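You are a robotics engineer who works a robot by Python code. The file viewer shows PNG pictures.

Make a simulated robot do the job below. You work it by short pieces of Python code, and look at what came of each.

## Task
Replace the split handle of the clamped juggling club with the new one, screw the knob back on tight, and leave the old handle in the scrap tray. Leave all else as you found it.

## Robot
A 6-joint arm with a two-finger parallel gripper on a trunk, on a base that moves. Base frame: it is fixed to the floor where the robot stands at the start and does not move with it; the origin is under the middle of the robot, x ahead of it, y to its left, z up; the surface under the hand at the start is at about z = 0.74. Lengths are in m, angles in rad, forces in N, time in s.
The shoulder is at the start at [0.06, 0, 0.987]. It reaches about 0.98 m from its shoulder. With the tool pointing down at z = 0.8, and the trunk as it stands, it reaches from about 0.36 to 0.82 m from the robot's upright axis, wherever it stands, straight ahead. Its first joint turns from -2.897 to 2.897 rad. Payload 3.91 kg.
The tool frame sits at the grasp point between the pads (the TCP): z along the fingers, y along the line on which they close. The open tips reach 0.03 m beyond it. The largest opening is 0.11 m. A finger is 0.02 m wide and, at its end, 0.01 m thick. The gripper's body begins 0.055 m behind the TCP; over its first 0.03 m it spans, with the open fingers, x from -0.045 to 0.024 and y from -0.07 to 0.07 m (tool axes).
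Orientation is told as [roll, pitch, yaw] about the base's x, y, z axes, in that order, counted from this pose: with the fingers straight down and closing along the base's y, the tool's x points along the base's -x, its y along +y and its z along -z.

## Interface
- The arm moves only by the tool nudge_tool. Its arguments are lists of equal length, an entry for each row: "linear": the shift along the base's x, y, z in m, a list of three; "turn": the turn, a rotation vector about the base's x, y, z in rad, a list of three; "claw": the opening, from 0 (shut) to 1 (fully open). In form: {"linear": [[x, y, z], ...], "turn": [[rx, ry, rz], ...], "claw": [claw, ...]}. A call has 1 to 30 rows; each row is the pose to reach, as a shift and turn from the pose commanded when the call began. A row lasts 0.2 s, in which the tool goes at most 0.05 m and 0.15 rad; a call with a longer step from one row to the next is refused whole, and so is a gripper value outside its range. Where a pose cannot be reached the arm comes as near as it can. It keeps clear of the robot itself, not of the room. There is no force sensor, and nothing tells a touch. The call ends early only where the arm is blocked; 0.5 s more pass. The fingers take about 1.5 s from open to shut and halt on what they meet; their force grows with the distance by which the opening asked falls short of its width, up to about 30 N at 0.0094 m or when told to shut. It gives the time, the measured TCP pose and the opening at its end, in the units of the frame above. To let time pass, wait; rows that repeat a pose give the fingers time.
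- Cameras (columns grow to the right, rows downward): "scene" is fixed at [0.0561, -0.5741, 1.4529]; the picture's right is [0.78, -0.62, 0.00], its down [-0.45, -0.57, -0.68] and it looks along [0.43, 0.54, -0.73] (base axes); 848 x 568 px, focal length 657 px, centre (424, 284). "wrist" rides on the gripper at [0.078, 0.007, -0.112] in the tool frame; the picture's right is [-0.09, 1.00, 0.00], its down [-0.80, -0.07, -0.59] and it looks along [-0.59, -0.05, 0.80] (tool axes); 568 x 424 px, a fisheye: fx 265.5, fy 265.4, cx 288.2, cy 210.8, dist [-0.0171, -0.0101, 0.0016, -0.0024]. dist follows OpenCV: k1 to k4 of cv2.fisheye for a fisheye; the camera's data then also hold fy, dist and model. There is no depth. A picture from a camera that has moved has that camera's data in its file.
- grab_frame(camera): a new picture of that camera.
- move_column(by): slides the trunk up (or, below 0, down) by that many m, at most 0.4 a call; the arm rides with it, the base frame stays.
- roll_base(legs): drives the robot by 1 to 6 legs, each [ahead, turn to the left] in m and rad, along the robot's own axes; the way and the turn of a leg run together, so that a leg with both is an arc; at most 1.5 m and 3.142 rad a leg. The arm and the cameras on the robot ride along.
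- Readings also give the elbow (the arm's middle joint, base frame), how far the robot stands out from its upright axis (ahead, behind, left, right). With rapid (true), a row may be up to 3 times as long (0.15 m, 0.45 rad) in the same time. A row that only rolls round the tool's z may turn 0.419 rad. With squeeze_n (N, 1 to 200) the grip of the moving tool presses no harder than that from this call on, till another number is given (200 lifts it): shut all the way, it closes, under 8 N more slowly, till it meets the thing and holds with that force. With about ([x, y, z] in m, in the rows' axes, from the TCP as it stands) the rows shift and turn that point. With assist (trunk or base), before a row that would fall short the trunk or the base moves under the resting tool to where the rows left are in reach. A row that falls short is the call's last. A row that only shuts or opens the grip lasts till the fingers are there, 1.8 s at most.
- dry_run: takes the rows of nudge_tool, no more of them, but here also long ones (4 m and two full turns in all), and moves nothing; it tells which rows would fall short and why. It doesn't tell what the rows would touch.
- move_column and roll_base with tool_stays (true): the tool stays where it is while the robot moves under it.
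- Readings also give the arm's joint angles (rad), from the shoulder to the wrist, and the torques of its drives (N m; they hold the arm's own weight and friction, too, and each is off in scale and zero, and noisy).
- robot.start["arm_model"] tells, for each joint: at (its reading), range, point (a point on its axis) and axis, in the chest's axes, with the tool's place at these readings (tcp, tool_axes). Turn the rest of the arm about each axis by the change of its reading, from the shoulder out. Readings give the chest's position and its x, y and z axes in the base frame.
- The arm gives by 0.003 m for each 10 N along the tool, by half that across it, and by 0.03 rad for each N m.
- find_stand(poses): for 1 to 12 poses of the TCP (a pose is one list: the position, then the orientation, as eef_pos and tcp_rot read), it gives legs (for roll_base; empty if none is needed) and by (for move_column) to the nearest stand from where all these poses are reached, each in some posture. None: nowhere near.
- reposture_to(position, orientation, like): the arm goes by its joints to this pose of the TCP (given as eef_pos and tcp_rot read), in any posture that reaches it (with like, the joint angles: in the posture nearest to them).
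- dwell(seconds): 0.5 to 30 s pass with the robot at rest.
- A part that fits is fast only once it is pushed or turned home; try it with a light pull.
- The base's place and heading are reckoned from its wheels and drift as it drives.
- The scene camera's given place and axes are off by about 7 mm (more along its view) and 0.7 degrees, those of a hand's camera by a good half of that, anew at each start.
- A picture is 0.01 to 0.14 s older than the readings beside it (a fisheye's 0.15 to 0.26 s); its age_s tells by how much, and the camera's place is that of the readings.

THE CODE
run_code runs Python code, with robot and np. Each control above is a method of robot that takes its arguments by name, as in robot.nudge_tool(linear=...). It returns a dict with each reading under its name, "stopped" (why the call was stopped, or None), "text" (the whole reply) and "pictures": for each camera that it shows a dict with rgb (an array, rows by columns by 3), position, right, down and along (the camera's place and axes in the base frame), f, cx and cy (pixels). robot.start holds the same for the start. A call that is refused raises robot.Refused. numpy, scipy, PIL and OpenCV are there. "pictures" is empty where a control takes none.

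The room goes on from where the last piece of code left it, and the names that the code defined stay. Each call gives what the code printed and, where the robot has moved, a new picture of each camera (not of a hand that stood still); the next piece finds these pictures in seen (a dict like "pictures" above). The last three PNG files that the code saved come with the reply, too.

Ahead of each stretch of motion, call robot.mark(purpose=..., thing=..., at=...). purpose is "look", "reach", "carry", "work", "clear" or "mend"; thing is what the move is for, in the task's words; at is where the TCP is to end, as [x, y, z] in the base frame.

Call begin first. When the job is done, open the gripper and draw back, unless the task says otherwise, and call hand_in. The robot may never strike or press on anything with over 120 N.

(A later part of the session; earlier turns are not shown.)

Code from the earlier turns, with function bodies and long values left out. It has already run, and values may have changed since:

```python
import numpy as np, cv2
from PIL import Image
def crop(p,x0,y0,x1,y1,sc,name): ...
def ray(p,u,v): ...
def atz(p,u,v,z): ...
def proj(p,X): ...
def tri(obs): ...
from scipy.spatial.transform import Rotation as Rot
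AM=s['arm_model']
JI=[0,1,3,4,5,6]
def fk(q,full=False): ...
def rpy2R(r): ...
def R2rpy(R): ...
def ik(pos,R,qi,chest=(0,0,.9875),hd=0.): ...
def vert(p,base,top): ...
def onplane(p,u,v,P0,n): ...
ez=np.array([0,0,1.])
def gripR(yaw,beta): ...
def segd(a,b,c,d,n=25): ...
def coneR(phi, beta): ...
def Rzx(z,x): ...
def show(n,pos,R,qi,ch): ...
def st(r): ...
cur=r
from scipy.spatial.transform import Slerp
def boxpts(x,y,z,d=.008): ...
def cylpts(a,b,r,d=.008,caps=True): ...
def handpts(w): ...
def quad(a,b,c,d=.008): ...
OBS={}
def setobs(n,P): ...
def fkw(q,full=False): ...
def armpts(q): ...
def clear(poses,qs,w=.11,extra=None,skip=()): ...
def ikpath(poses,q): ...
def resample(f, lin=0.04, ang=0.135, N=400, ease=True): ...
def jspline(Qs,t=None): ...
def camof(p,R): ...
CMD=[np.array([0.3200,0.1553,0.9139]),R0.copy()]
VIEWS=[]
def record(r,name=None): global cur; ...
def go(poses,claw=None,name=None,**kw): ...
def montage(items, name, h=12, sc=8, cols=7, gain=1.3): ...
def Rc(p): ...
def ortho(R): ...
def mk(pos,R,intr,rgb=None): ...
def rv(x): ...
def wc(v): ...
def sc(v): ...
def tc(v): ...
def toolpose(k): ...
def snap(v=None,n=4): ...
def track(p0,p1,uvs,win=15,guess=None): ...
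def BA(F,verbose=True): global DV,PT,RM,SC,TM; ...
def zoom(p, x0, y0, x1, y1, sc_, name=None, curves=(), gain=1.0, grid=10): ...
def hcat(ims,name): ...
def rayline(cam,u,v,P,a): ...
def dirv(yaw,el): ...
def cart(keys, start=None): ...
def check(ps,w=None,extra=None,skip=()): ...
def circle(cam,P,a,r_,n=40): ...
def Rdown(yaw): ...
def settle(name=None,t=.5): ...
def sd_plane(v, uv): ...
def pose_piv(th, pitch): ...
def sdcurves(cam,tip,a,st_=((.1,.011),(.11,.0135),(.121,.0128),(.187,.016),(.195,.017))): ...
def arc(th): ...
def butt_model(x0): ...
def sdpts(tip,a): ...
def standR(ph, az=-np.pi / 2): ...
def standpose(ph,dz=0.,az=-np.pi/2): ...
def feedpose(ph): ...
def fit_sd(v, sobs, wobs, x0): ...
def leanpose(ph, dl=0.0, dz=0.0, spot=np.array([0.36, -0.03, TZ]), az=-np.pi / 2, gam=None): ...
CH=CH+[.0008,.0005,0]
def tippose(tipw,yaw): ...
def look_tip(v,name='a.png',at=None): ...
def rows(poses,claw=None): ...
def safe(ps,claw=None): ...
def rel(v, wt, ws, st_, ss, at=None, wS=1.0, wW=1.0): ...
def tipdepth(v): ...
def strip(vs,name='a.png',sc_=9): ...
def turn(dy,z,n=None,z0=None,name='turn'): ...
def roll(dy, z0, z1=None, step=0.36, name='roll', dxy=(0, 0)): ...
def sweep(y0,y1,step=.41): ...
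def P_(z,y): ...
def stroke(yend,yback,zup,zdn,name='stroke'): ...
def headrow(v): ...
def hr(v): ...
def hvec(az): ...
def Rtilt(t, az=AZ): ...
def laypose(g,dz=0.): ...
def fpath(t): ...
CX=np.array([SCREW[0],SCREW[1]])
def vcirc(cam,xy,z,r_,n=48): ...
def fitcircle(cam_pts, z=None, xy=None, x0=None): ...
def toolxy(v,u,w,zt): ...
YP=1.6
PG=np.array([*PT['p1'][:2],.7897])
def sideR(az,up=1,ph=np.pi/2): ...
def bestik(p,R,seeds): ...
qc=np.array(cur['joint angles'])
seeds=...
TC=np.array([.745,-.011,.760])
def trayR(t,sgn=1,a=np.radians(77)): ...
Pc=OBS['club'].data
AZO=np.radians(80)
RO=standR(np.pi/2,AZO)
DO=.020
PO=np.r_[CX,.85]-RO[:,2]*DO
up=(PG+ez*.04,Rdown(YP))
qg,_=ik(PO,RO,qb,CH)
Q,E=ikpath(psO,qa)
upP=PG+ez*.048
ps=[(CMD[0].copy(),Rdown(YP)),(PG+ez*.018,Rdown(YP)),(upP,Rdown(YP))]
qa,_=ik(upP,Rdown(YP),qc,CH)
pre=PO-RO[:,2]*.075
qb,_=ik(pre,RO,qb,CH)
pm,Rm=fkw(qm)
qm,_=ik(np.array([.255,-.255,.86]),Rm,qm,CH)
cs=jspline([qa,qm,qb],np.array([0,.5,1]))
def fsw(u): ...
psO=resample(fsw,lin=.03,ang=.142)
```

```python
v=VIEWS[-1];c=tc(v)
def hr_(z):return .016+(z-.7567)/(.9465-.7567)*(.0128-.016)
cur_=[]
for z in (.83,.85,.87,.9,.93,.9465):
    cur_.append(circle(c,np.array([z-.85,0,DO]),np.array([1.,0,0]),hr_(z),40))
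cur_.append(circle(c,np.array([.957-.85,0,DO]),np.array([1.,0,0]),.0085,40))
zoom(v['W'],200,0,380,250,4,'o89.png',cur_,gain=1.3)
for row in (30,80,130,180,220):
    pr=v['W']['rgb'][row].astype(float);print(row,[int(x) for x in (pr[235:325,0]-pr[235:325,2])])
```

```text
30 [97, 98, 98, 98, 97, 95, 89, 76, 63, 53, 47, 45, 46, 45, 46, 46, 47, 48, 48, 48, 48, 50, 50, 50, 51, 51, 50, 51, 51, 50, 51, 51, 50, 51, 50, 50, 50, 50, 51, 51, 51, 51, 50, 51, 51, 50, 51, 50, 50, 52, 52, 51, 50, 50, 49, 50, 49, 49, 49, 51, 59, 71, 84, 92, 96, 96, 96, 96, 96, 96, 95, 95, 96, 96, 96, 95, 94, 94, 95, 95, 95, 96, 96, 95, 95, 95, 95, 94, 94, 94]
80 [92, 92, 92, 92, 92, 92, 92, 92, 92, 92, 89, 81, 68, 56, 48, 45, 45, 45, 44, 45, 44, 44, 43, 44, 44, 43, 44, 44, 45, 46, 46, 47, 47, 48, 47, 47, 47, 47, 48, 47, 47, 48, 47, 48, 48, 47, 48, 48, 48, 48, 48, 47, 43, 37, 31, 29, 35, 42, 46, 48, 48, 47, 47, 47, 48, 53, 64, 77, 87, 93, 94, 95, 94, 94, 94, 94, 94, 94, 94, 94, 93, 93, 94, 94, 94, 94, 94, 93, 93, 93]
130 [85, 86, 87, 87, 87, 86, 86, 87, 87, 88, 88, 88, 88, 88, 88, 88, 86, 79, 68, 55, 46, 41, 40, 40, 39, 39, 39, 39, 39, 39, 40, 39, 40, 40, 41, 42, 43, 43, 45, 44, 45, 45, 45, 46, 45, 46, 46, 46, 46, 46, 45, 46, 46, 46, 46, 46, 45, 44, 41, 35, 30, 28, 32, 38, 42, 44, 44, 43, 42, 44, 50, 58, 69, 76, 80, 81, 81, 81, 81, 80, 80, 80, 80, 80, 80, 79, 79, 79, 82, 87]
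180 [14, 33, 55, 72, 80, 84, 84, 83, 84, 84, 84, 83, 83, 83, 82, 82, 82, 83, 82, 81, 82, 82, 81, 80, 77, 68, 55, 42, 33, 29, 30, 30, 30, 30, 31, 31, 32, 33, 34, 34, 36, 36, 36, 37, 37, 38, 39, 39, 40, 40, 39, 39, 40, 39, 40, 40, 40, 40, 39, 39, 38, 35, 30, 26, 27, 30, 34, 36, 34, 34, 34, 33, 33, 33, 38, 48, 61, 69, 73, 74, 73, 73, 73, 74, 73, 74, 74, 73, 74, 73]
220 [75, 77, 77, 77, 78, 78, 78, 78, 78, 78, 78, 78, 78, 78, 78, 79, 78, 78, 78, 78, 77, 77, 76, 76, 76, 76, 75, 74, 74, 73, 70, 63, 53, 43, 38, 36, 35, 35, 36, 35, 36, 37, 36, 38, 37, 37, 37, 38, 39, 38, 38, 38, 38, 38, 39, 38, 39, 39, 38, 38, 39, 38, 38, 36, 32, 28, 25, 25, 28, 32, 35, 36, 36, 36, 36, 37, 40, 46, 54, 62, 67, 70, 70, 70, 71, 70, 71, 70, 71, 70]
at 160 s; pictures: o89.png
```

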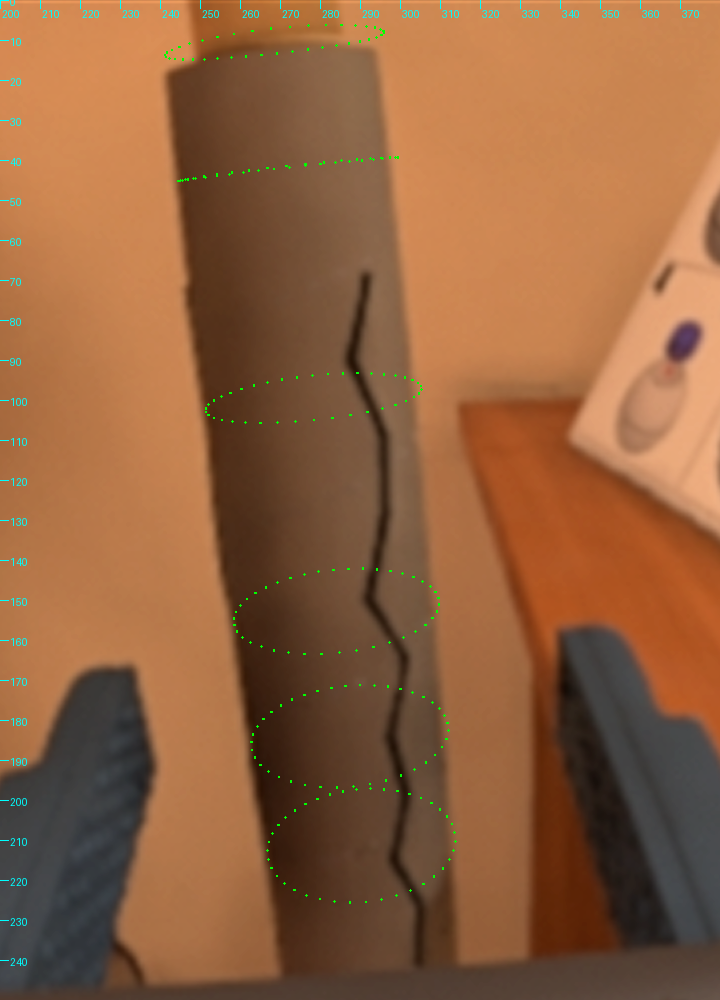

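```python
robot.mark(purpose='work',thing='old split handle',at=[float(x) for x in PO+ez*.222])
v=go([(PO,RO)],claw=0.,name='old_grip',squeeze_n=200)
ps=[(PO+ez*d,RO) for d in (.002,.006,.012,.02,.03)]
v=go(ps,name='old_pull1');v=settle('old_pull1')
```

```text
#90 old_grip t 161.0 stop None cmd [ 0.196 -0.034  0.85 ] err mm [-0.7 -0.3  0.7] mrad [0.7 0.3 2.1] w 0.0282 q [0.733, 0.857, 0.0, 2.314, 1.012, 1.557, -0.023] tau [-0.16, -13.45, 0.22, -1.29, 0.31, 0.95, 0.01] chz 0.9863
#91 old_pull1 t 162.4 stop None cmd [ 0.196 -0.034  0.88 ] err mm [-0.7 -1.2 -0.9] mrad [-1.1 -0.6 -1.9] w 0.0282 q [0.737, 0.771, 0.0, 2.342, 1.011, 1.587, 0.023] tau [0.59, -13.13, -0.09, -0.57, 0.1, 1.19, 0.04] chz 0.9863
#92 old_pull1 t 162.9 stop None cmd [ 0.196 -0.034  0.88 ] err mm [-0.6 -1.2 -1. ] mrad [ 1.4  1.2 -1.9] w 0.0282 q [0.737, 0.771, 0.0, 2.344, 1.011, 1.587, 0.023] tau [0.59, -13.42, 0.39, -0.33, 0.11, 1.02, 0.05] chz 0.9863
at 163 s; pictures: scene, wrist
```

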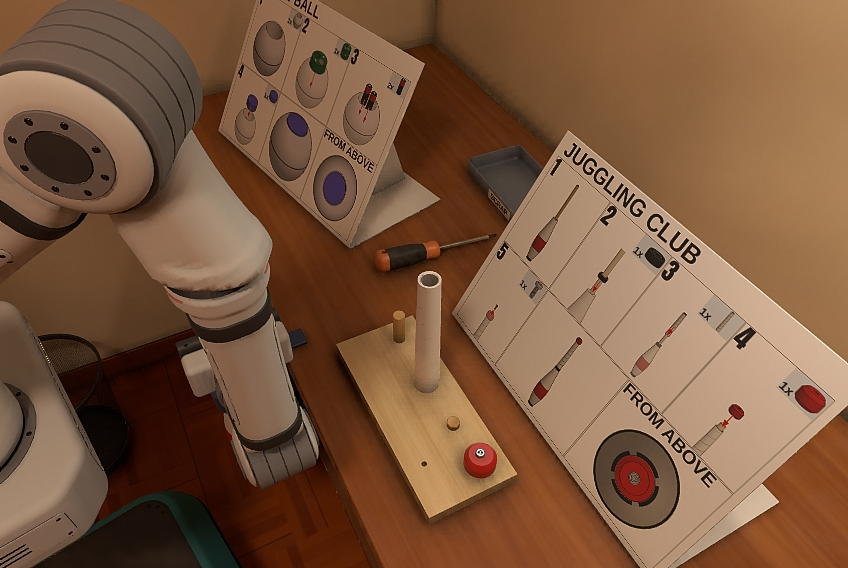

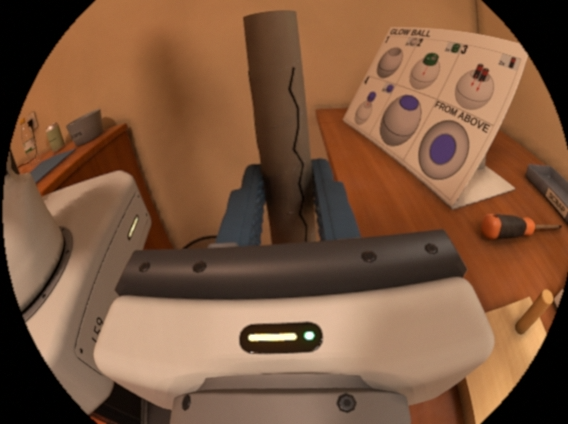

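```python
OLDP=np.vstack([cylpts([-.0933,0,DO],[0,0,DO],.016,.005),cylpts([0,0,DO],[.0965,0,DO],.0145,.005)])
setobs('club',np.vstack([Pc[Pc[:,2]<.757],cylpts([*CX,.757],[*CX,.961],.0085,.004)]))
top=PO+ez*.222
qt,e=ik(top,RO,np.array(cur['joint angles']),CH);print(qt,e)
# tray from the first picture and the wrist pictures so far
trc=np.array([(0.723,0.117),(0.826,0.092),(0.773,-0.136),(0.671,-0.115)])
print(trc.mean(0))
RT=trayR(23,-1)
for x in (.738,.742,.748):
  for t in (18,20,23):
    R_=trayR(t,-1);print(x,t,ik(np.array([x,-.009,.766])-R_[:,2]*DO,R_,[0,1.3,0,.6,0,.8,1.9],CH))
cur_=[[proj(SC,[*(a_+(b_-a_)*s_),.768]) for s_ in np.linspace(0,1,20)] for a_,b_ in zip(trc,np.roll(trc,-1,0))]
v=VIEWS[-1]
im1=zoom(v['S'],455,130,565,235,7,None,cur_,gain=1.5)
c=wc(v);cur2=[[proj(c,[*(a_+(b_-a_)*s_),.768]) for s_ in np.linspace(0,1,12)] for a_,b_ in zip(trc,np.roll(trc,-1,0))]
hcat([im1,zoom(v['W'],470,140,568,245,7,None,cur2,gain=1.5)],'tray92.png')
```

```text
[0.733 0.233 0.    2.359 1.081 1.851 0.479] 6.673067531675727e-09
[ 0.748 -0.01 ]
0.738 18 (array([-0.007,  1.45 ,  0.   ,  0.272, -0.08 ,  1.115,  1.829]), np.float64(2.6346422369167876e-09))
0.738 20 (array([-0.01 ,  1.353,  0.   ,  0.48 , -0.097,  0.971,  1.848]), np.float64(2.1491546524754843e-08))
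0.738 23 (array([-0.013,  1.286,  0.   ,  0.633, -0.125,  0.836,  1.877]), np.float64(3.6825237959460594e-13))
0.742 18 (array([-0.007,  1.487,  0.   ,  0.196, -0.079,  1.149,  1.826]), np.float64(0.0028847753526098914))
0.742 20 (array([-0.009,  1.395,  0.   ,  0.393, -0.094,  1.016,  1.843]), np.float64(2.1225607074132894e-08))
0.742 23 (array([-0.013,  1.31 ,  0.   ,  0.582, -0.123,  0.863,  1.872]), np.float64(4.1187613358515743e-10))
0.748 18 (array([-0.007,  1.487,  0.   ,  0.196, -0.079,  1.139,  1.826]), np.float64(0.007920783606475607))
0.748 20 (array([-0.009,  1.49 ,  0.   ,  0.196, -0.089,  1.114,  1.832]), np.float64(0.001890963474984117))
0.748 23 (array([-0.013,  1.354,  0.   ,  0.49 , -0.118,  0.91 ,  1.865]), np.float64(2.838157431568018e-10))
at 163 s; pictures: tray92.png
```

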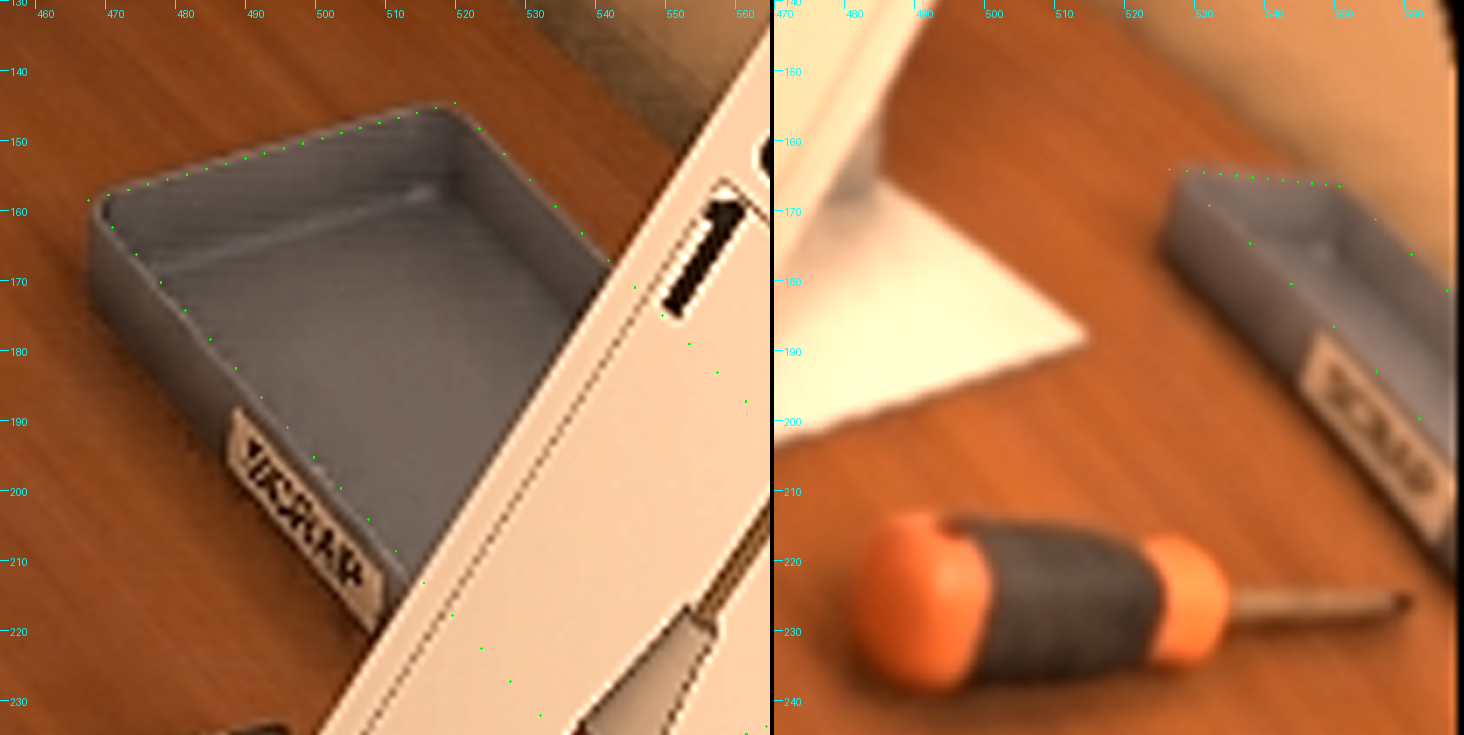

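```python
RT=trayR(23,-1);TA=np.array([.743,-.009,.7645]);PTR=TA-RT[:,2]*DO
hov=PTR+ez*.06
qh,e=ik(hov,RT,[0,1.3,0,.6,0,.8,1.9],CH);print(qh,e)
def via(qA,qB,u,p):
    qm=qA+(qB-qA)*u;pm,Rm=fkw(qm);q_,e=ik(np.array(p),Rm,qm,CH);print(u,pm,Rm[:,2],Rm[:,0],q_,e);return q_
q1=via(qt,qh,.3,[.43,-.03,1.10]);q2=via(qt,qh,.65,[.66,-.02,1.06]);q3=via(qt,qh,.85,[.735,-.012,.95])
cs=jspline([qt,q1,q2,q3,qh],np.array([0,.3,.65,.85,1]))
psT=resample(lambda u:fkw(cs(u)),lin=.042,ang=.14)
Q,E=ikpath(psT,qt);print(len(psT),E.max());print(np.c_[[p for p,R in psT],Q[:,JI],[(OLDP@R.T+p)[:,2].min() for p,R in psT]])
print(clear(psT,Q,.03,OLDP))
print(clear([(PTR,RT)],[ik(PTR,RT,qh,CH)[0]],.03))
```

```text
[-0.013  1.248  0.     0.552 -0.114  0.955  1.858] 1.0657918510677245e-08
0.3 [ 0.326 -0.083  0.97 ] [-0.147  0.839 -0.523] [0.215 0.543 0.811] [0.346 0.548 0.    1.402 0.855 1.771 1.277] 4.3120637889147e-12
0.65 [ 0.532 -0.099  0.87 ] [-0.105  0.322 -0.941] [0.189 0.935 0.299] [0.114 1.144 0.    0.196 0.339 1.842 1.731] 0.049903650520807884
0.85 [ 0.656 -0.062  0.844] [ 0.14   0.044 -0.989] [0.199 0.977 0.072] [0.027 1.275 0.    0.196 0.048 1.451 1.751] 0.043339387693296955
18 2.1588558583786536e-07
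[[ 0.214 -0.038  1.072  0.697  0.254  2.286  1.067  1.837  0.552  0.977]
 [ 0.253 -0.043  1.074  0.621  0.298  2.131  1.035  1.811  0.704  0.976]
 [ 0.295 -0.044  1.078  0.548  0.346  1.972  1.001  1.787  0.853  0.979]
 [ 0.336 -0.042  1.084  0.481  0.398  1.811  0.964  1.772  0.991  0.985]
 [ 0.377 -0.037  1.091  0.419  0.456  1.643  0.922  1.764  1.12   0.993]
 [ 0.417 -0.032  1.098  0.363  0.524  1.462  0.873  1.768  1.241  1.002]
 [ 0.458 -0.027  1.104  0.311  0.607  1.259  0.812  1.785  1.355  1.01 ]
 [ 0.5   -0.023  1.106  0.263  0.709  1.024  0.736  1.815  1.465  1.017]
 [ 0.54  -0.02   1.102  0.216  0.832  0.761  0.64   1.851  1.569  1.018]
 [ 0.572 -0.018  1.089  0.176  0.954  0.518  0.536  1.875  1.65   1.012]
 [ 0.6   -0.017  1.068  0.141  1.067  0.314  0.427  1.874  1.706  0.998]
 [ 0.626 -0.015  1.04   0.106  1.139  0.22   0.313  1.804  1.727  0.978]
 [ 0.653 -0.013  1.008  0.074  1.149  0.277  0.208  1.647  1.722  0.953]
 [ 0.678 -0.012  0.975  0.048  1.199  0.261  0.12   1.53   1.732  0.926]
 [ 0.701 -0.011  0.94   0.026  1.275  0.203  0.043  1.439  1.752  0.897]
 [ 0.72  -0.011  0.903  0.009  1.271  0.32  -0.023  1.258  1.785  0.864]
 [ 0.732 -0.009  0.863 -0.006  1.257  0.47  -0.084  1.06   1.832  0.828]
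 [ 0.735 -0.007  0.843 -0.013  1.248  0.552 -0.114  0.955  1.858  0.809]]
{('hand', 'club'): (0.017, 0), ('hand', 'cardA'): (0.052, 12), ('hand', 'cardB'): (0.05, 11), ('arm', 'club'): (0.015, 14), ('arm', 'cardB'): (0.03, 17), ('hand', 'table'): (0.066, 17), ('hand', 'tray'): (0.041, 17)}
{('hand', 'cardB'): (0.08, 0), ('hand', 'table'): (0.006, 0), ('hand', 'tray'): (0.0, 0), ('arm', 'club'): (0.006, 0), ('arm', 'cardB'): (0.02, 0)}
at 163 s; pictures: none, as the robot has not moved
```

```python
print(cur['trunk travel left (down, up)'],cur['chest position'])
CH_old=CH.copy();CH=CH_old+ez*.05
RT=trayR(24,-1);TA=np.array([.742,-.010,.7645]);PTR=TA-RT[:,2]*DO;hov=PTR+ez*.06
qt,e=ik(top,RO,qt,CH);print(qt,e)
sl=Slerp([0,1],Rot.from_matrix([RO,RT]));print(np.degrees(np.linalg.norm(Rot.from_matrix(RT@RO.T).as_rotvec())))
def fwd(R,deg):return Rot.from_euler('y',-np.radians(deg)).as_matrix()@R
keys=[(np.array([.38,-.035,1.075]),fwd(sl(.28).as_matrix(),8)),(np.array([.58,-.025,1.02]),fwd(sl(.6).as_matrix(),14)),(np.array([.715,-.012,.905]),fwd(sl(.9).as_matrix(),6)),(hov,RT)]
psT=resample(cart(keys,(top,RO)),lin=.042,ang=.14)
Q,E=ikpath(psT,qt);print(len(psT),E.max());print(np.c_[[p for p,R in psT],Q[:,JI],[(OLDP@R.T+p)[:,2].min() for p,R in psT]])
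print(clear(psT,Q,.03,OLDP))
qT,e=ik(PTR,RT,Q[-1],CH);print(qT,e,clear([(PTR,RT)],[qT],.03))
for nm,p in (('new home',[*CX,.925]),('new over',[*CX,1.14]),('sd',[*CX,1.155]),('knob',[*CX,.98]),('new pick',[.3762,-.2051,.93])):
    print(nm,ik(np.array(p),Rdown(-.25),[0,.3,0,2,0,.8,.2],CH))
print(ik(np.array([.36,.14,.80]),standR(np.pi/2),[-.5,.9,0,2,-1,1.5,0],CH))
CH=CH_old.copy()
```

```text
[-0.412, 0.198] [-0.1621, 0.0008, 0.9863]
[0.733 0.36  0.    2.384 1.049 1.777 0.343] 1.1514973906169079e-08
93.12398069788762
17 8.336912022559128e-09
[[ 0.216 -0.034  1.073  0.701  0.353  2.344  1.085  1.742  0.367  0.978]
 [ 0.256 -0.035  1.074  0.64   0.348  2.263  1.144  1.662  0.41   0.977]
 [ 0.296 -0.035  1.075  0.584  0.351  2.18   1.186  1.573  0.448  0.976]
 [ 0.336 -0.035  1.075  0.53   0.364  2.094  1.211  1.478  0.483  0.976]
 [ 0.376 -0.035  1.075  0.48   0.383  2.005  1.222  1.38   0.516  0.977]
 [ 0.416 -0.034  1.072  0.43   0.409  1.92   1.224  1.271  0.555  0.976]
 [ 0.455 -0.033  1.065  0.381  0.447  1.838  1.217  1.159  0.587  0.97 ]
 [ 0.494 -0.031  1.054  0.334  0.494  1.757  1.202  1.046  0.617  0.962]
 [ 0.531 -0.028  1.041  0.288  0.547  1.675  1.175  0.932  0.65   0.953]
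 [ 0.568 -0.026  1.025  0.242  0.605  1.591  1.133  0.814  0.691  0.942]
 [ 0.604 -0.023  1.008  0.196  0.675  1.482  1.008  0.714  0.82   0.93 ]
 [ 0.637 -0.02   0.986  0.153  0.759  1.357  0.829  0.649  1.003  0.915]
 [ 0.669 -0.017  0.961  0.113  0.853  1.222  0.618  0.614  1.211  0.896]
 [ 0.697 -0.014  0.933  0.073  0.958  1.075  0.376  0.612  1.444  0.875]
 [ 0.717 -0.012  0.9    0.033  1.069  0.924  0.117  0.65   1.682  0.852]
 [ 0.731 -0.009  0.862  0.002  1.208  0.727 -0.059  0.767  1.826  0.823]
 [ 0.734 -0.008  0.843 -0.013  1.279  0.628 -0.131  0.831  1.879  0.809]]
{('hand', 'club'): (0.017, 0), ('hand', 'cardA'): (0.048, 10), ('hand', 'cardB'): (0.031, 10), ('arm', 'cardA'): (0.081, 13), ('hand', 'tray'): (0.04, 16), ('arm', 'cardB'): (0.027, 16), ('hand', 'table'): (0.065, 16), ('arm', 'club'): (0.065, 16)}
[-0.013  1.376  0.     0.591 -0.139  0.772  1.89 ] 4.155714608653308e-11 {('hand', 'cardB'): (0.078, 0), ('hand', 'table'): (0.005, 0), ('hand', 'tray'): (0.001, 0), ('arm', 'club'): (0.037, 0), ('arm', 'cardB'): (0.019, 0)}
new home (array([ 0.051,  0.116,  0.   ,  2.497, -0.   ,  0.529,  0.199]), np.float64(1.0862223821970258e-07))
new over (array([ 0.051, -0.239,  0.   ,  2.156, -0.   ,  1.225,  0.199]), np.float64(1.2912947216861032e-08))
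sd (array([ 0.051, -0.247,  0.   ,  2.122, -0.   ,  1.268,  0.199]), np.float64(5.1488603390649645e-15))
knob (array([ 0.051, -0.018,  0.   ,  2.439, -0.   ,  0.721,  0.199]), np.float64(7.152389332457148e-08))
new pick (array([ 0.406,  0.517,  0.   ,  1.828, -0.   ,  0.797, -0.156]), np.float64(1.51296534556449e-13))
(array([-0.639,  1.262,  0.   ,  1.464, -0.974,  1.814, -0.341]), np.float64(2.784144675021387e-13))
at 163 s; pictures: none, as the robot has not moved
```

```python
r=robot.move_column(by=.05)
print(r['text'][:600])
dz=r['chest position'][2]-VIEWS[-1]['ch'][2];print('dz',dz)
CMD[0]=CMD[0]+ez*.05;CH=CH_old+ez*.05
v=record(r,'trunk_up')
assert not r['stopped'] and np.abs(v['read'][0]-CMD[0]).max()<.004
p0_=CMD[0].copy()
ps=resample(lambda u:(p0_+(top-p0_)*u,RO),lin=.024)
safe(ps);v=go(ps,name='old_off');v=settle('old_off')
```

```text
time: 164.1
eef_pos: [0.1953, -0.0342, 0.9291]
tcp_rot: [-2.518, 1.571, 2.02]
gripper_width: 0.0282
joint angles: [0.737, 0.77, 0.0, 2.344, 1.011, 1.587, 0.024]
joint torques: [0.2, -13.64, -0.15, -0.53, 0.09, 1.04, 0.1]
elbow: [0.1235, -0.2085, 1.2978]
trunk travel left (down, up): [-0.462, 0.148]
robot x, y, heading: [-0.1639, -0.0002, 0.002]
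stands out: [0.404, 0.26, 0.263, 0.3]
chest position: [-0.1622, 0.0007, 1.0375]
chest axes: [[1.0, 0.0004, -0.0001], [-0.0004, 1.0, -0.0002], [0.0001, 0.0002, 1.0]]
dz 0.051200000000000134
#93 trunk_up t 164.1 stop None cmd [ 0.196 -0.034  0.93 ] err mm [-1.1  0.1 -0.9] mrad [-0.2 -0.1  0.1] w 0.0282 q [0.737, 0.77, 0.0, 2.344, 1.011, 1.587, 0.024] tau [0.2, -13.64, -0.15, -0.53, 0.09, 1.04, 0.1] chz 1.0375
every row is in reach
#94 old_off t 165.9 stop None cmd [ 0.196 -0.034  1.072] err mm [-1.  -1.1 -1.4] mrad [2.4 1.5 1.1] w 0.0282 q [0.738, 0.36, 0.0, 2.382, 1.044, 1.78, 0.342] tau [0.11, -9.56, 0.08, -2.99, 0.26, 1.02, 0.03] chz 1.0375
#95 old_off t 166.4 stop None cmd [ 0.196 -0.034  1.072] err mm [-1.5 -1.4 -0.3] mrad [1.7 0.6 0.1] w 0.0282 q [0.738, 0.36, 0.0, 2.384, 1.044, 1.78, 0.342] tau [0.24, -10.2, -0.2, -2.95, 0.31, 0.92, 0.02] chz 1.0375
at 166 s; pictures: scene, wrist
```

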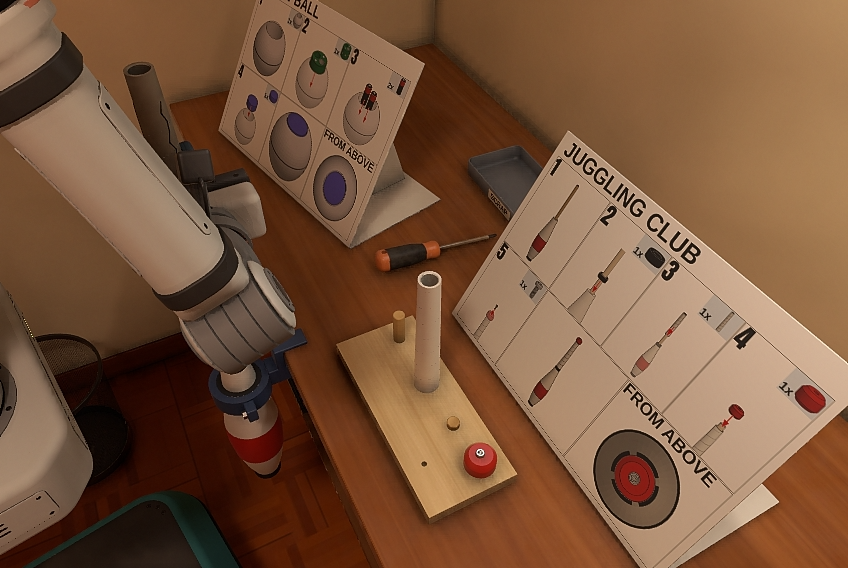

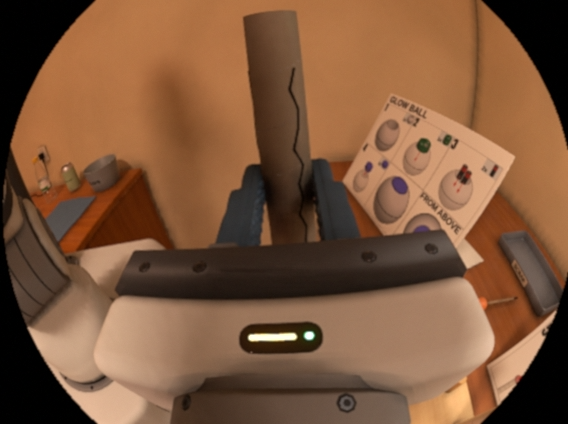

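```python
keys=[(np.array([.38,-.038,1.078]),fwd(sl(.28).as_matrix(),8)),(np.array([.58,-.033,1.02]),fwd(sl(.6).as_matrix(),14)),(np.array([.715,-.015,.905]),fwd(sl(.9).as_matrix(),6)),(hov,RT)]
psT=resample(cart(keys),lin=.04,ang=.14)
check(psT,.03,OLDP);safe(psT)
robot.mark(purpose='carry',thing='old split handle',at=[float(x) for x in PTR])
v=go(psT,name='tray_hover');v=settle('tray_hover')
```

```text
rows 18 ikerr 0.0 qmin [-0.01  0.34  0.    0.63 -0.13  0.62  0.37] qmax [0.7  1.28 0.   2.35 1.22 1.75 1.88] maxstep [0.06 0.13 0.   0.19 0.24 0.11 0.22]
{('hand', 'club'): (0.018, 0), ('hand', 'cardA'): (0.042, 11), ('hand', 'cardB'): (0.034, 11), ('arm', 'cardA'): (0.077, 14), ('hand', 'tray'): (0.04, 17), ('arm', 'cardB'): (0.027, 17), ('hand', 'table'): (0.065, 17), ('arm', 'club'): (0.065, 17)}
every row is in reach
#96 tray_hover t 170.4 stop None cmd [ 0.734 -0.008  0.843] err mm [-3.  -0.8 -1.2] mrad [ 2.8 -5.9  2.7] w 0.0282 q [-0.01, 1.26, 0.0, 0.667, -0.127, 0.806, 1.876] tau [-0.01, -22.95, 0.71, -7.72, 0.0, -0.42, 0.06] chz 1.0375
#97 tray_hover t 170.9 stop None cmd [ 0.734 -0.008  0.843] err mm [-2.6 -0.3  0.1] mrad [1.2 0.6 4.7] w 0.0282 q [-0.012, 1.264, 0.0, 0.656, -0.131, 0.817, 1.876] tau [-0.5, -22.72, -0.15, -7.15, 0.0, -0.53, 0.05] chz 1.0375
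at 171 s; pictures: scene, wrist
```

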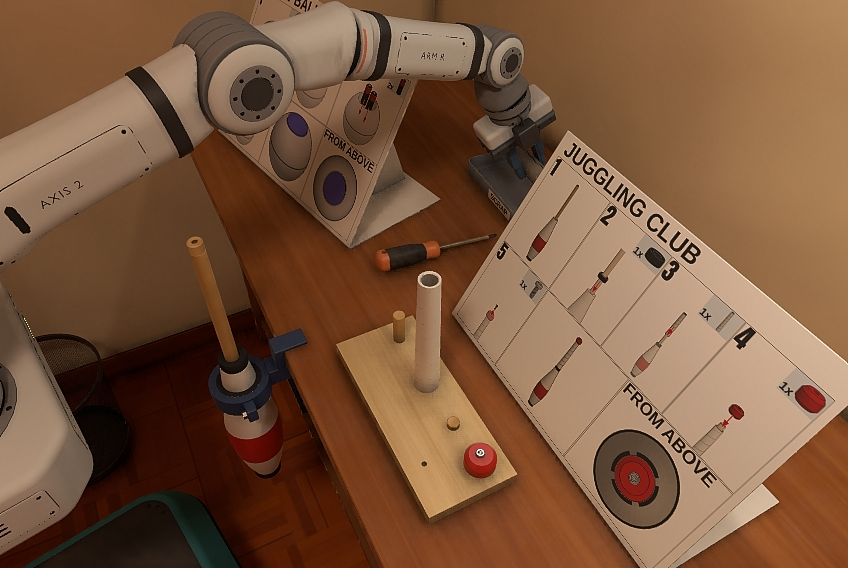

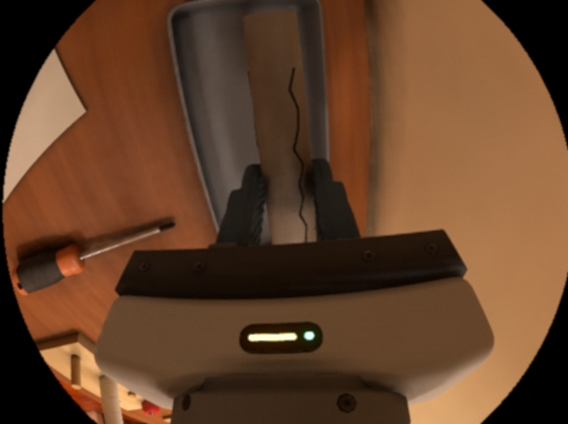

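```python
def traycur(c,z=.768,n=20):return [[proj(c,[*(a_+(b_-a_)*s_),z]) for s_ in np.linspace(0,1,n)] for a_,b_ in zip(trc,np.roll(trc,-1,0))]
v=VIEWS[97];c=wc(v)
ends=[TA+RT[:,0]*.0965,TA-RT[:,0]*.0933];print(ends)
land=[[proj(c,ends[0]+(ends[1]-ends[0])*s_) for s_ in np.linspace(0,1,30)]]
im1=zoom(v['W'],140,0,360,260,3,None,traycur(c)+land,gain=1.8,grid=20)
v=VIEWS[95];c=wc(v)
land=[[proj(c,ends[0]+(ends[1]-ends[0])*s_) for s_ in np.linspace(0,1,30)]]
im2=zoom(v['W'],470,215,568,330,7,None,traycur(c)+land,gain=1.8)
hcat([im1,im2],'tray97.png')
```

```text
[array([0.764, 0.084, 0.764]), array([ 0.721, -0.101,  0.764])]
at 171 s; pictures: tray97.png
```

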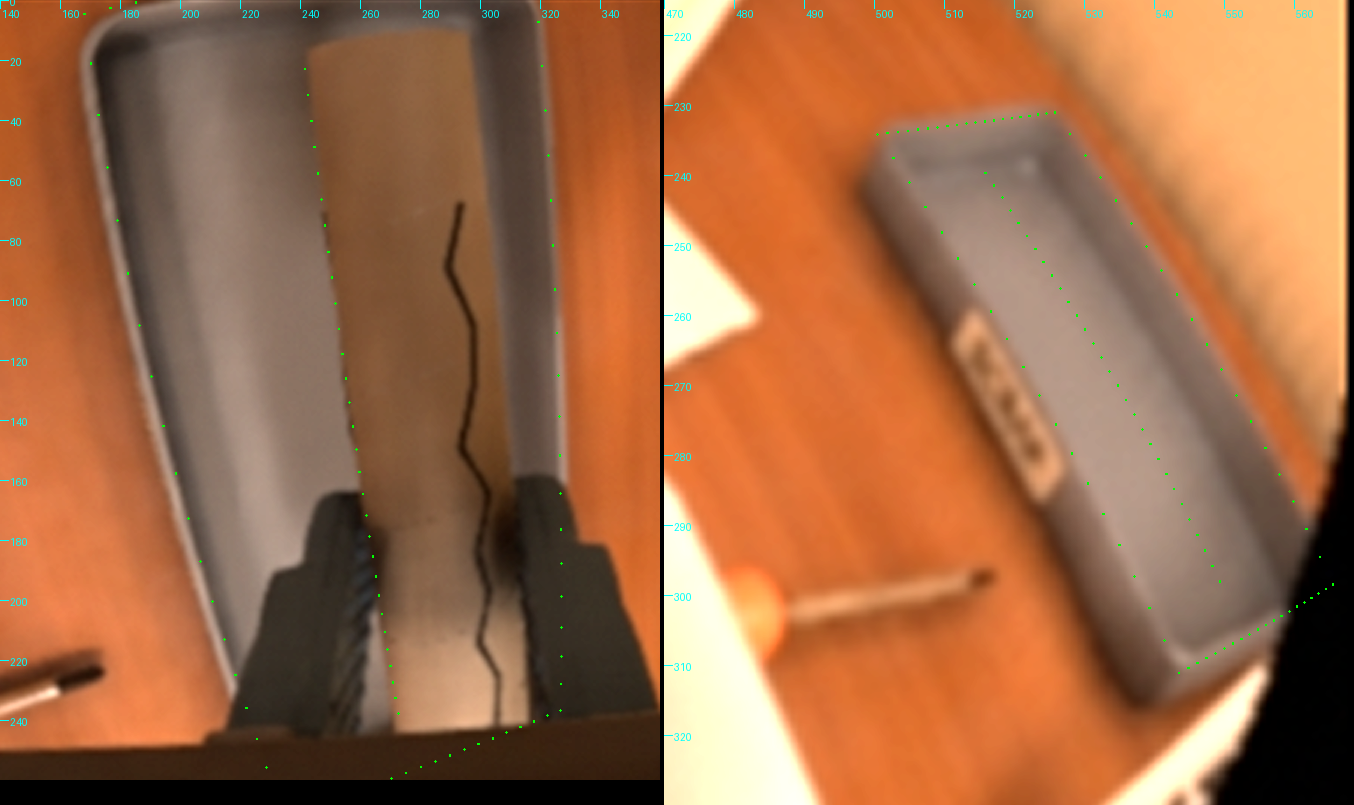

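```python
P1=PTR-ez*.0008
ps=[(P1+ez*d,RT) for d in (.046,.026,.012,.005,.0015,0.)]
safe(ps);v=go(ps,name='tray_down')
print('rows ok')
yu=RT[:,1]*np.sign(RT[2,1])
robot.mark(purpose='clear',thing='old split handle',at=[float(x) for x in P1+yu*.006-RT[:,2]*.03+ez*.03])
ps=[(P1+yu*.002,RT),(P1+yu*.004,RT),(P1+yu*.005,RT),(P1+yu*.006,RT),(P1+yu*.006-RT[:,2]*.012+ez*.004,RT),(P1+yu*.006-RT[:,2]*.026+ez*.016,RT),(P1+yu*.006-RT[:,2]*.03+ez*.03,RT)]
safe(ps,[.29,.33,.36,.38,.40,.42,.44])
v=go(ps,claw=[.29,.33,.36,.38,.40,.42,.44],name='tray_left');v=settle('tray_left')
```

```text
every row is in reach
#98 tray_down t 172.4 stop None cmd [ 0.734 -0.008  0.782] err mm [-0.7 -1.3  1.2] mrad [-2.7  1.5  4.7] w 0.0282 q [-0.012, 1.37, 0.0, 0.6, -0.141, 0.768, 1.888] tau [-0.91, -22.45, 0.11, -7.13, 0.05, -0.27, 0.12] chz 1.0375
rows ok
every row is in reach
#99 tray_left t 174.6 stop None cmd [ 0.728 -0.007  0.842] err mm [-0.9 -1.1 -1.4] mrad [-3.9  0.8 -5.3] w 0.0487 q [-0.014, 1.239, 0.0, 0.71, -0.143, 0.792, 1.895] tau [-0.65, -22.57, -0.28, -7.55, 0.03, -0.34, 0.08] chz 1.0375
#100 tray_left t 175.1 stop None cmd [ 0.728 -0.007  0.842] err mm [-0.8 -1.1 -1.3] mrad [-3.9  0.8 -3.3] w 0.0487 q [-0.014, 1.239, 0.0, 0.71, -0.143, 0.792, 1.895] tau [-0.31, -21.94, -0.01, -7.83, 0.02, -0.3, -0.01] chz 1.0375
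at 175 s; pictures: scene, wrist
```

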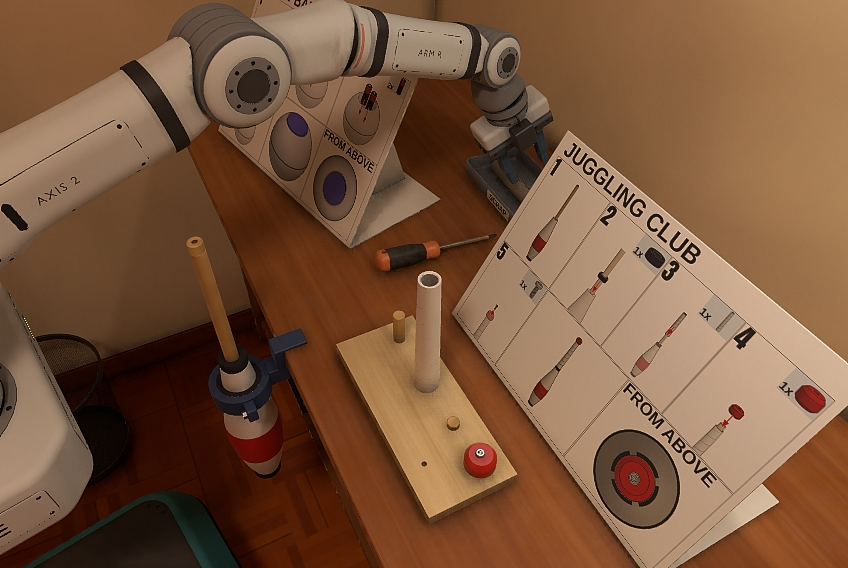

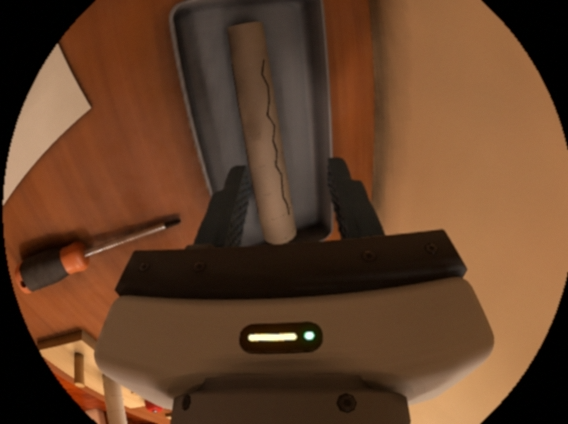

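```python
v=VIEWS[-1];NH=np.array([.3762,-.2051])
cd=[vcirc(SC,CX,z,.0085,30) for z in (.961,.9,.83,.757)]
im1=zoom(v['S'],175,228,265,385,6,None,cd,gain=1.6)
cn=[vcirc(SC,NH,.9465,.0128,40),vcirc(SC,NH,.9465,.0094,30),vcirc(SC,NH,.7568,.016,40)]
im2=zoom(v['S'],400,262,455,402,6.7,None,cn,gain=1.3)
im3=zoom(v['S'],182,230,210,258,16,None,(),gain=1.6,grid=5)
hcat([im1,im2,im3],'d100.png')
```

```text
at 175 s; pictures: d100.png
```

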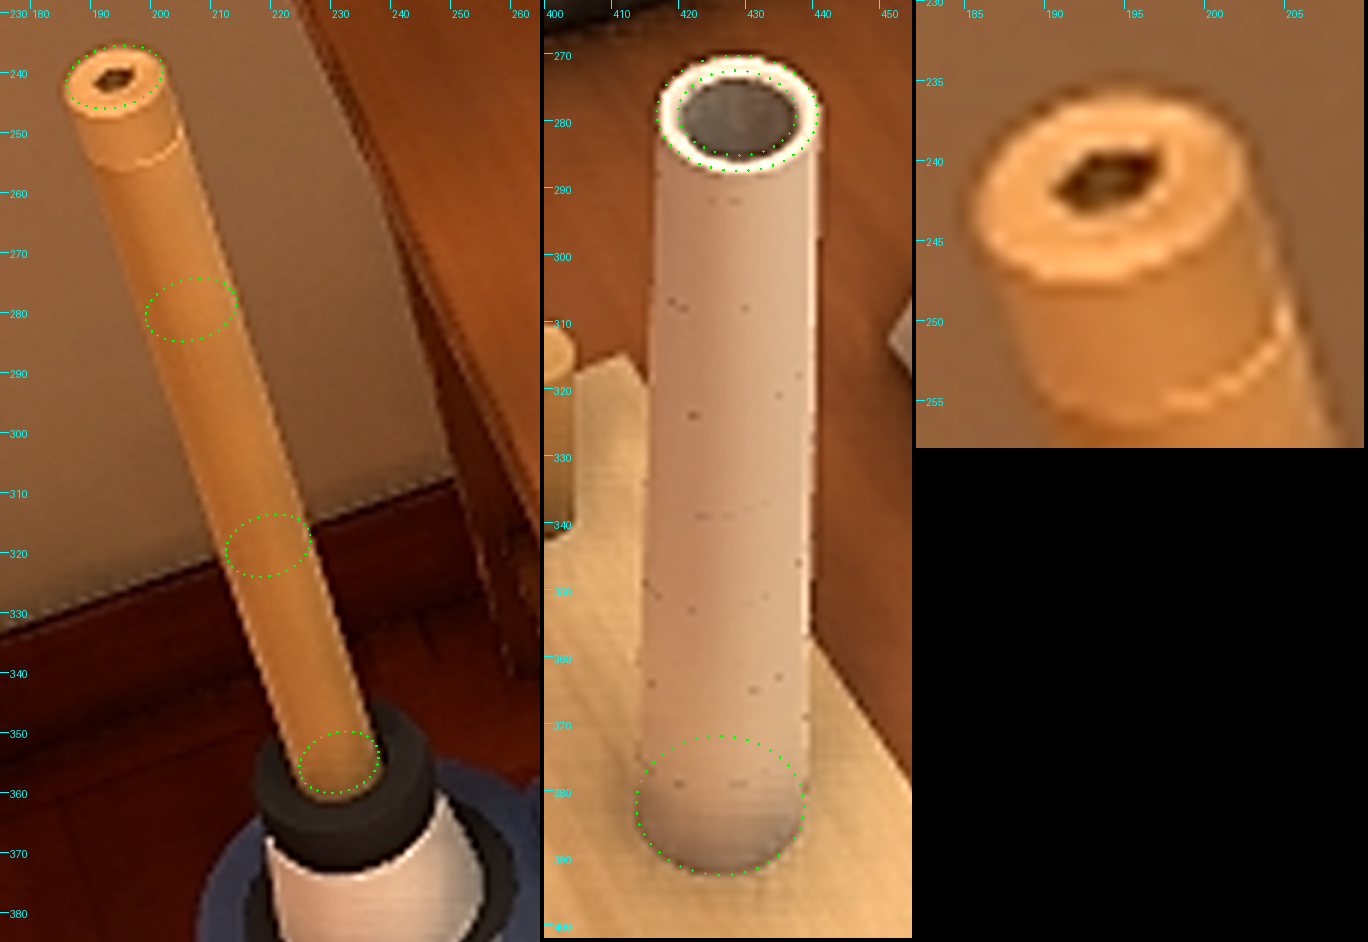

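```python
YN=-.25;RN=Rdown(YN);PN=np.r_[NH,.9315]
sl2=Slerp([0,1],Rot.from_matrix([RT,RN]))
keys=[(np.array([.685,-.018,.925]),fwd(sl2(.12).as_matrix(),6)),(np.array([.58,-.03,.985]),fwd(sl2(.42).as_matrix(),6)),(np.array([.46,-.095,1.012]),sl2(.76).as_matrix()),(np.r_[NH+[.004,.006],1.005],sl2(.98).as_matrix()),(np.r_[NH,.972],RN),(PN,RN)]
psN=resample(cart(keys),lin=.034,ang=.13)
Q=check(psN,.06);print(np.c_[[p for p,R in psN],Q[:,JI]]);safe(psN,.55)
```

```text
rows 19 ikerr 0.0 qmin [-0.01  0.41  0.    0.77 -0.13  0.63 -0.16] qmax [0.41 1.19 0.   1.83 0.1  0.96 1.85] maxstep [0.05 0.1  0.   0.13 0.05 0.07 0.16]
{('hand', 'cardB'): (0.025, 3), ('hand', 'table'): (0.073, 0), ('hand', 'tray'): (0.049, 0), ('arm', 'club'): (0.087, 0), ('arm', 'cardB'): (0.026, 0), ('hand', 'cardA'): (0.084, 4), ('hand', 'new'): (0.015, 16), ('hand', 'board'): (0.1, 18)}
[[ 0.723 -0.009  0.857 -0.011  1.193  0.768 -0.13   0.765  1.854]
 [ 0.711 -0.012  0.887 -0.002  1.092  0.9   -0.113  0.709  1.779]
 [ 0.694 -0.016  0.914  0.008  0.99   1.034 -0.087  0.651  1.69 ]
 [ 0.673 -0.02   0.936  0.02   0.904  1.141 -0.043  0.632  1.548]
 [ 0.647 -0.022  0.955  0.032  0.825  1.236  0.002  0.644  1.384]
 [ 0.619 -0.025  0.97   0.043  0.747  1.333  0.039  0.656  1.23 ]
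 [ 0.589 -0.028  0.982  0.055  0.674  1.424  0.068  0.672  1.077]
 [ 0.563 -0.034  0.991  0.072  0.621  1.484  0.091  0.715  0.931]
 [ 0.536 -0.045  0.999  0.095  0.575  1.533  0.103  0.771  0.788]
 [ 0.509 -0.06   1.006  0.125  0.533  1.576  0.104  0.829  0.649]
 [ 0.484 -0.077  1.01   0.157  0.498  1.613  0.093  0.883  0.514]
 [ 0.46  -0.095  1.012  0.191  0.473  1.646  0.072  0.931  0.383]
 [ 0.437 -0.119  1.012  0.237  0.445  1.692  0.064  0.937  0.262]
 [ 0.417 -0.144  1.011  0.289  0.425  1.725  0.055  0.943  0.15 ]
 [ 0.399 -0.171  1.009  0.343  0.413  1.747  0.041  0.95   0.035]
 [ 0.382 -0.197  1.006  0.392  0.412  1.759  0.016  0.961 -0.098]
 [ 0.376 -0.205  0.98   0.406  0.444  1.787  0.002  0.909 -0.151]
 [ 0.376 -0.205  0.948  0.406  0.49   1.815 -0.     0.837 -0.156]
 [ 0.376 -0.205  0.931  0.406  0.514  1.827 -0.     0.801 -0.156]]
every row is in reach
at 175 s; pictures: scene, wrist
```

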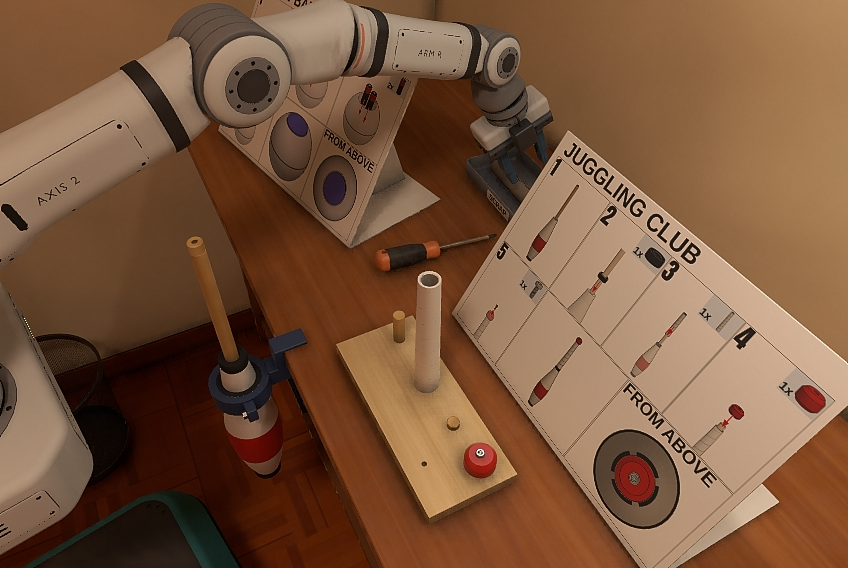

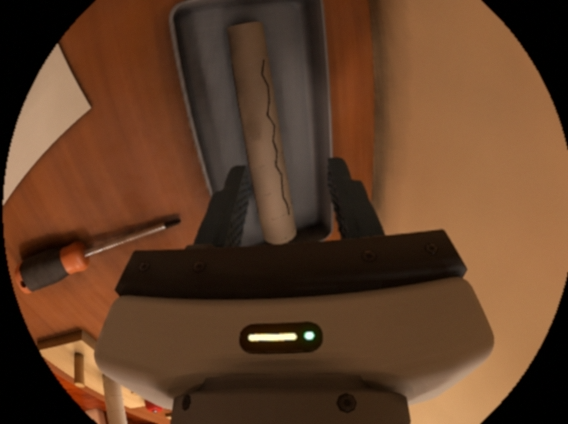

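```python
keys=[(np.array([.688,-.035,.925]),fwd(sl2(.12).as_matrix(),6)),(np.array([.58,-.048,.988]),fwd(sl2(.42).as_matrix(),6)),(np.array([.46,-.105,1.014]),sl2(.76).as_matrix()),(np.r_[NH+[.003,.004],1.006],sl2(.98).as_matrix()),(np.r_[NH,.972],RN),(PN,RN)]
psN=resample(cart(keys),lin=.032,ang=.13)
Q=check(psN,.06);safe(psN,.55)
robot.mark(purpose='reach',thing='new handle',at=[float(x) for x in PN])
v=go(psN,claw=.55,name='new_pre');v=settle('new_pre')
```

```text
rows 19 ikerr 0.0 qmin [-0.01  0.41  0.    0.76 -0.13  0.64 -0.16] qmax [0.41 1.2  0.   1.83 0.11 0.96 1.85] maxstep [0.05 0.1  0.   0.12 0.05 0.07 0.16]
{('hand', 'cardB'): (0.03, 3), ('hand', 'table'): (0.073, 0), ('hand', 'tray'): (0.048, 0), ('arm', 'club'): (0.085, 0), ('arm', 'cardA'): (0.092, 1), ('arm', 'cardB'): (0.029, 0), ('hand', 'cardA'): (0.066, 4), ('hand', 'new'): (0.015, 16), ('hand', 'board'): (0.1, 18)}
every row is in reach
#101 new_pre t 179.8 stop None cmd [ 0.376 -0.205  0.931] err mm [-0.2 -2.7 -2.1] mrad [4.4 1.  5. ] w 0.0604 q [0.412, 0.518, 0.0, 1.824, 0.003, 0.803, -0.168] tau [-0.06, -14.42, 0.58, -6.36, 0.05, 0.1, 0.06] chz 1.0375
#102 new_pre t 180.3 stop None cmd [ 0.376 -0.205  0.931] err mm [-0.3 -2.7 -2.1] mrad [4.4 1.  5. ] w 0.0604 q [0.412, 0.518, 0.0, 1.824, 0.003, 0.803, -0.168] tau [-0.64, -14.28, -0.11, -5.62, 0.05, 0.08, -0.01] chz 1.0375
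at 180 s; pictures: scene, wrist
```

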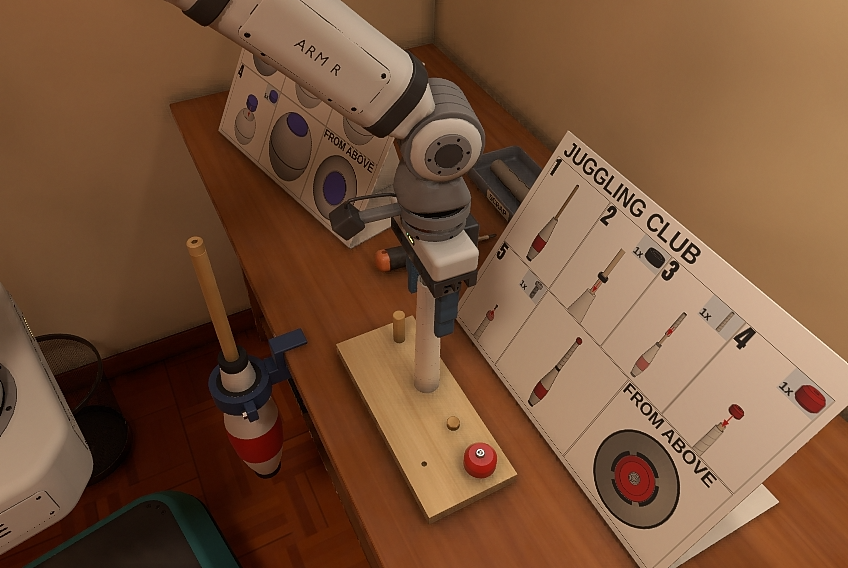

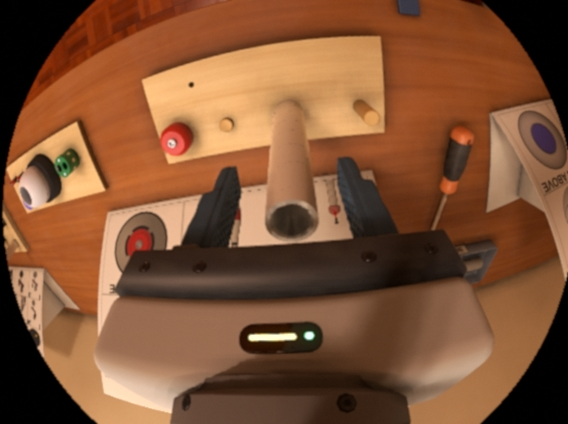

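```python
v=VIEWS[-1];c=tc(v);zt=v['read'][0][2]-.9465;zb=v['read'][0][2]-.7568;print(zt,zb)
cv_=[circle(c,np.array([0,0,zt]),ez,.0128,50),circle(c,np.array([0,0,zt]),ez,.0095,40),circle(c,np.array([0,0,zb]),ez,.016,40)]
im1=zoom(v['W'],250,85,335,250,6,None,cv_,gain=1.1)
c=wc(v);cv_=[vcirc(c,NH,.9465,.0128,50),vcirc(c,NH,.9465,.0095,40),vcirc(c,NH,.7568,.016,40)]
im2=zoom(v['W'],250,85,335,250,6,None,cv_,gain=1.1)
hcat([im1,im2],'n102.png')
```

```text
-0.017100000000000004 0.17259999999999998
at 180 s; pictures: n102.png
```

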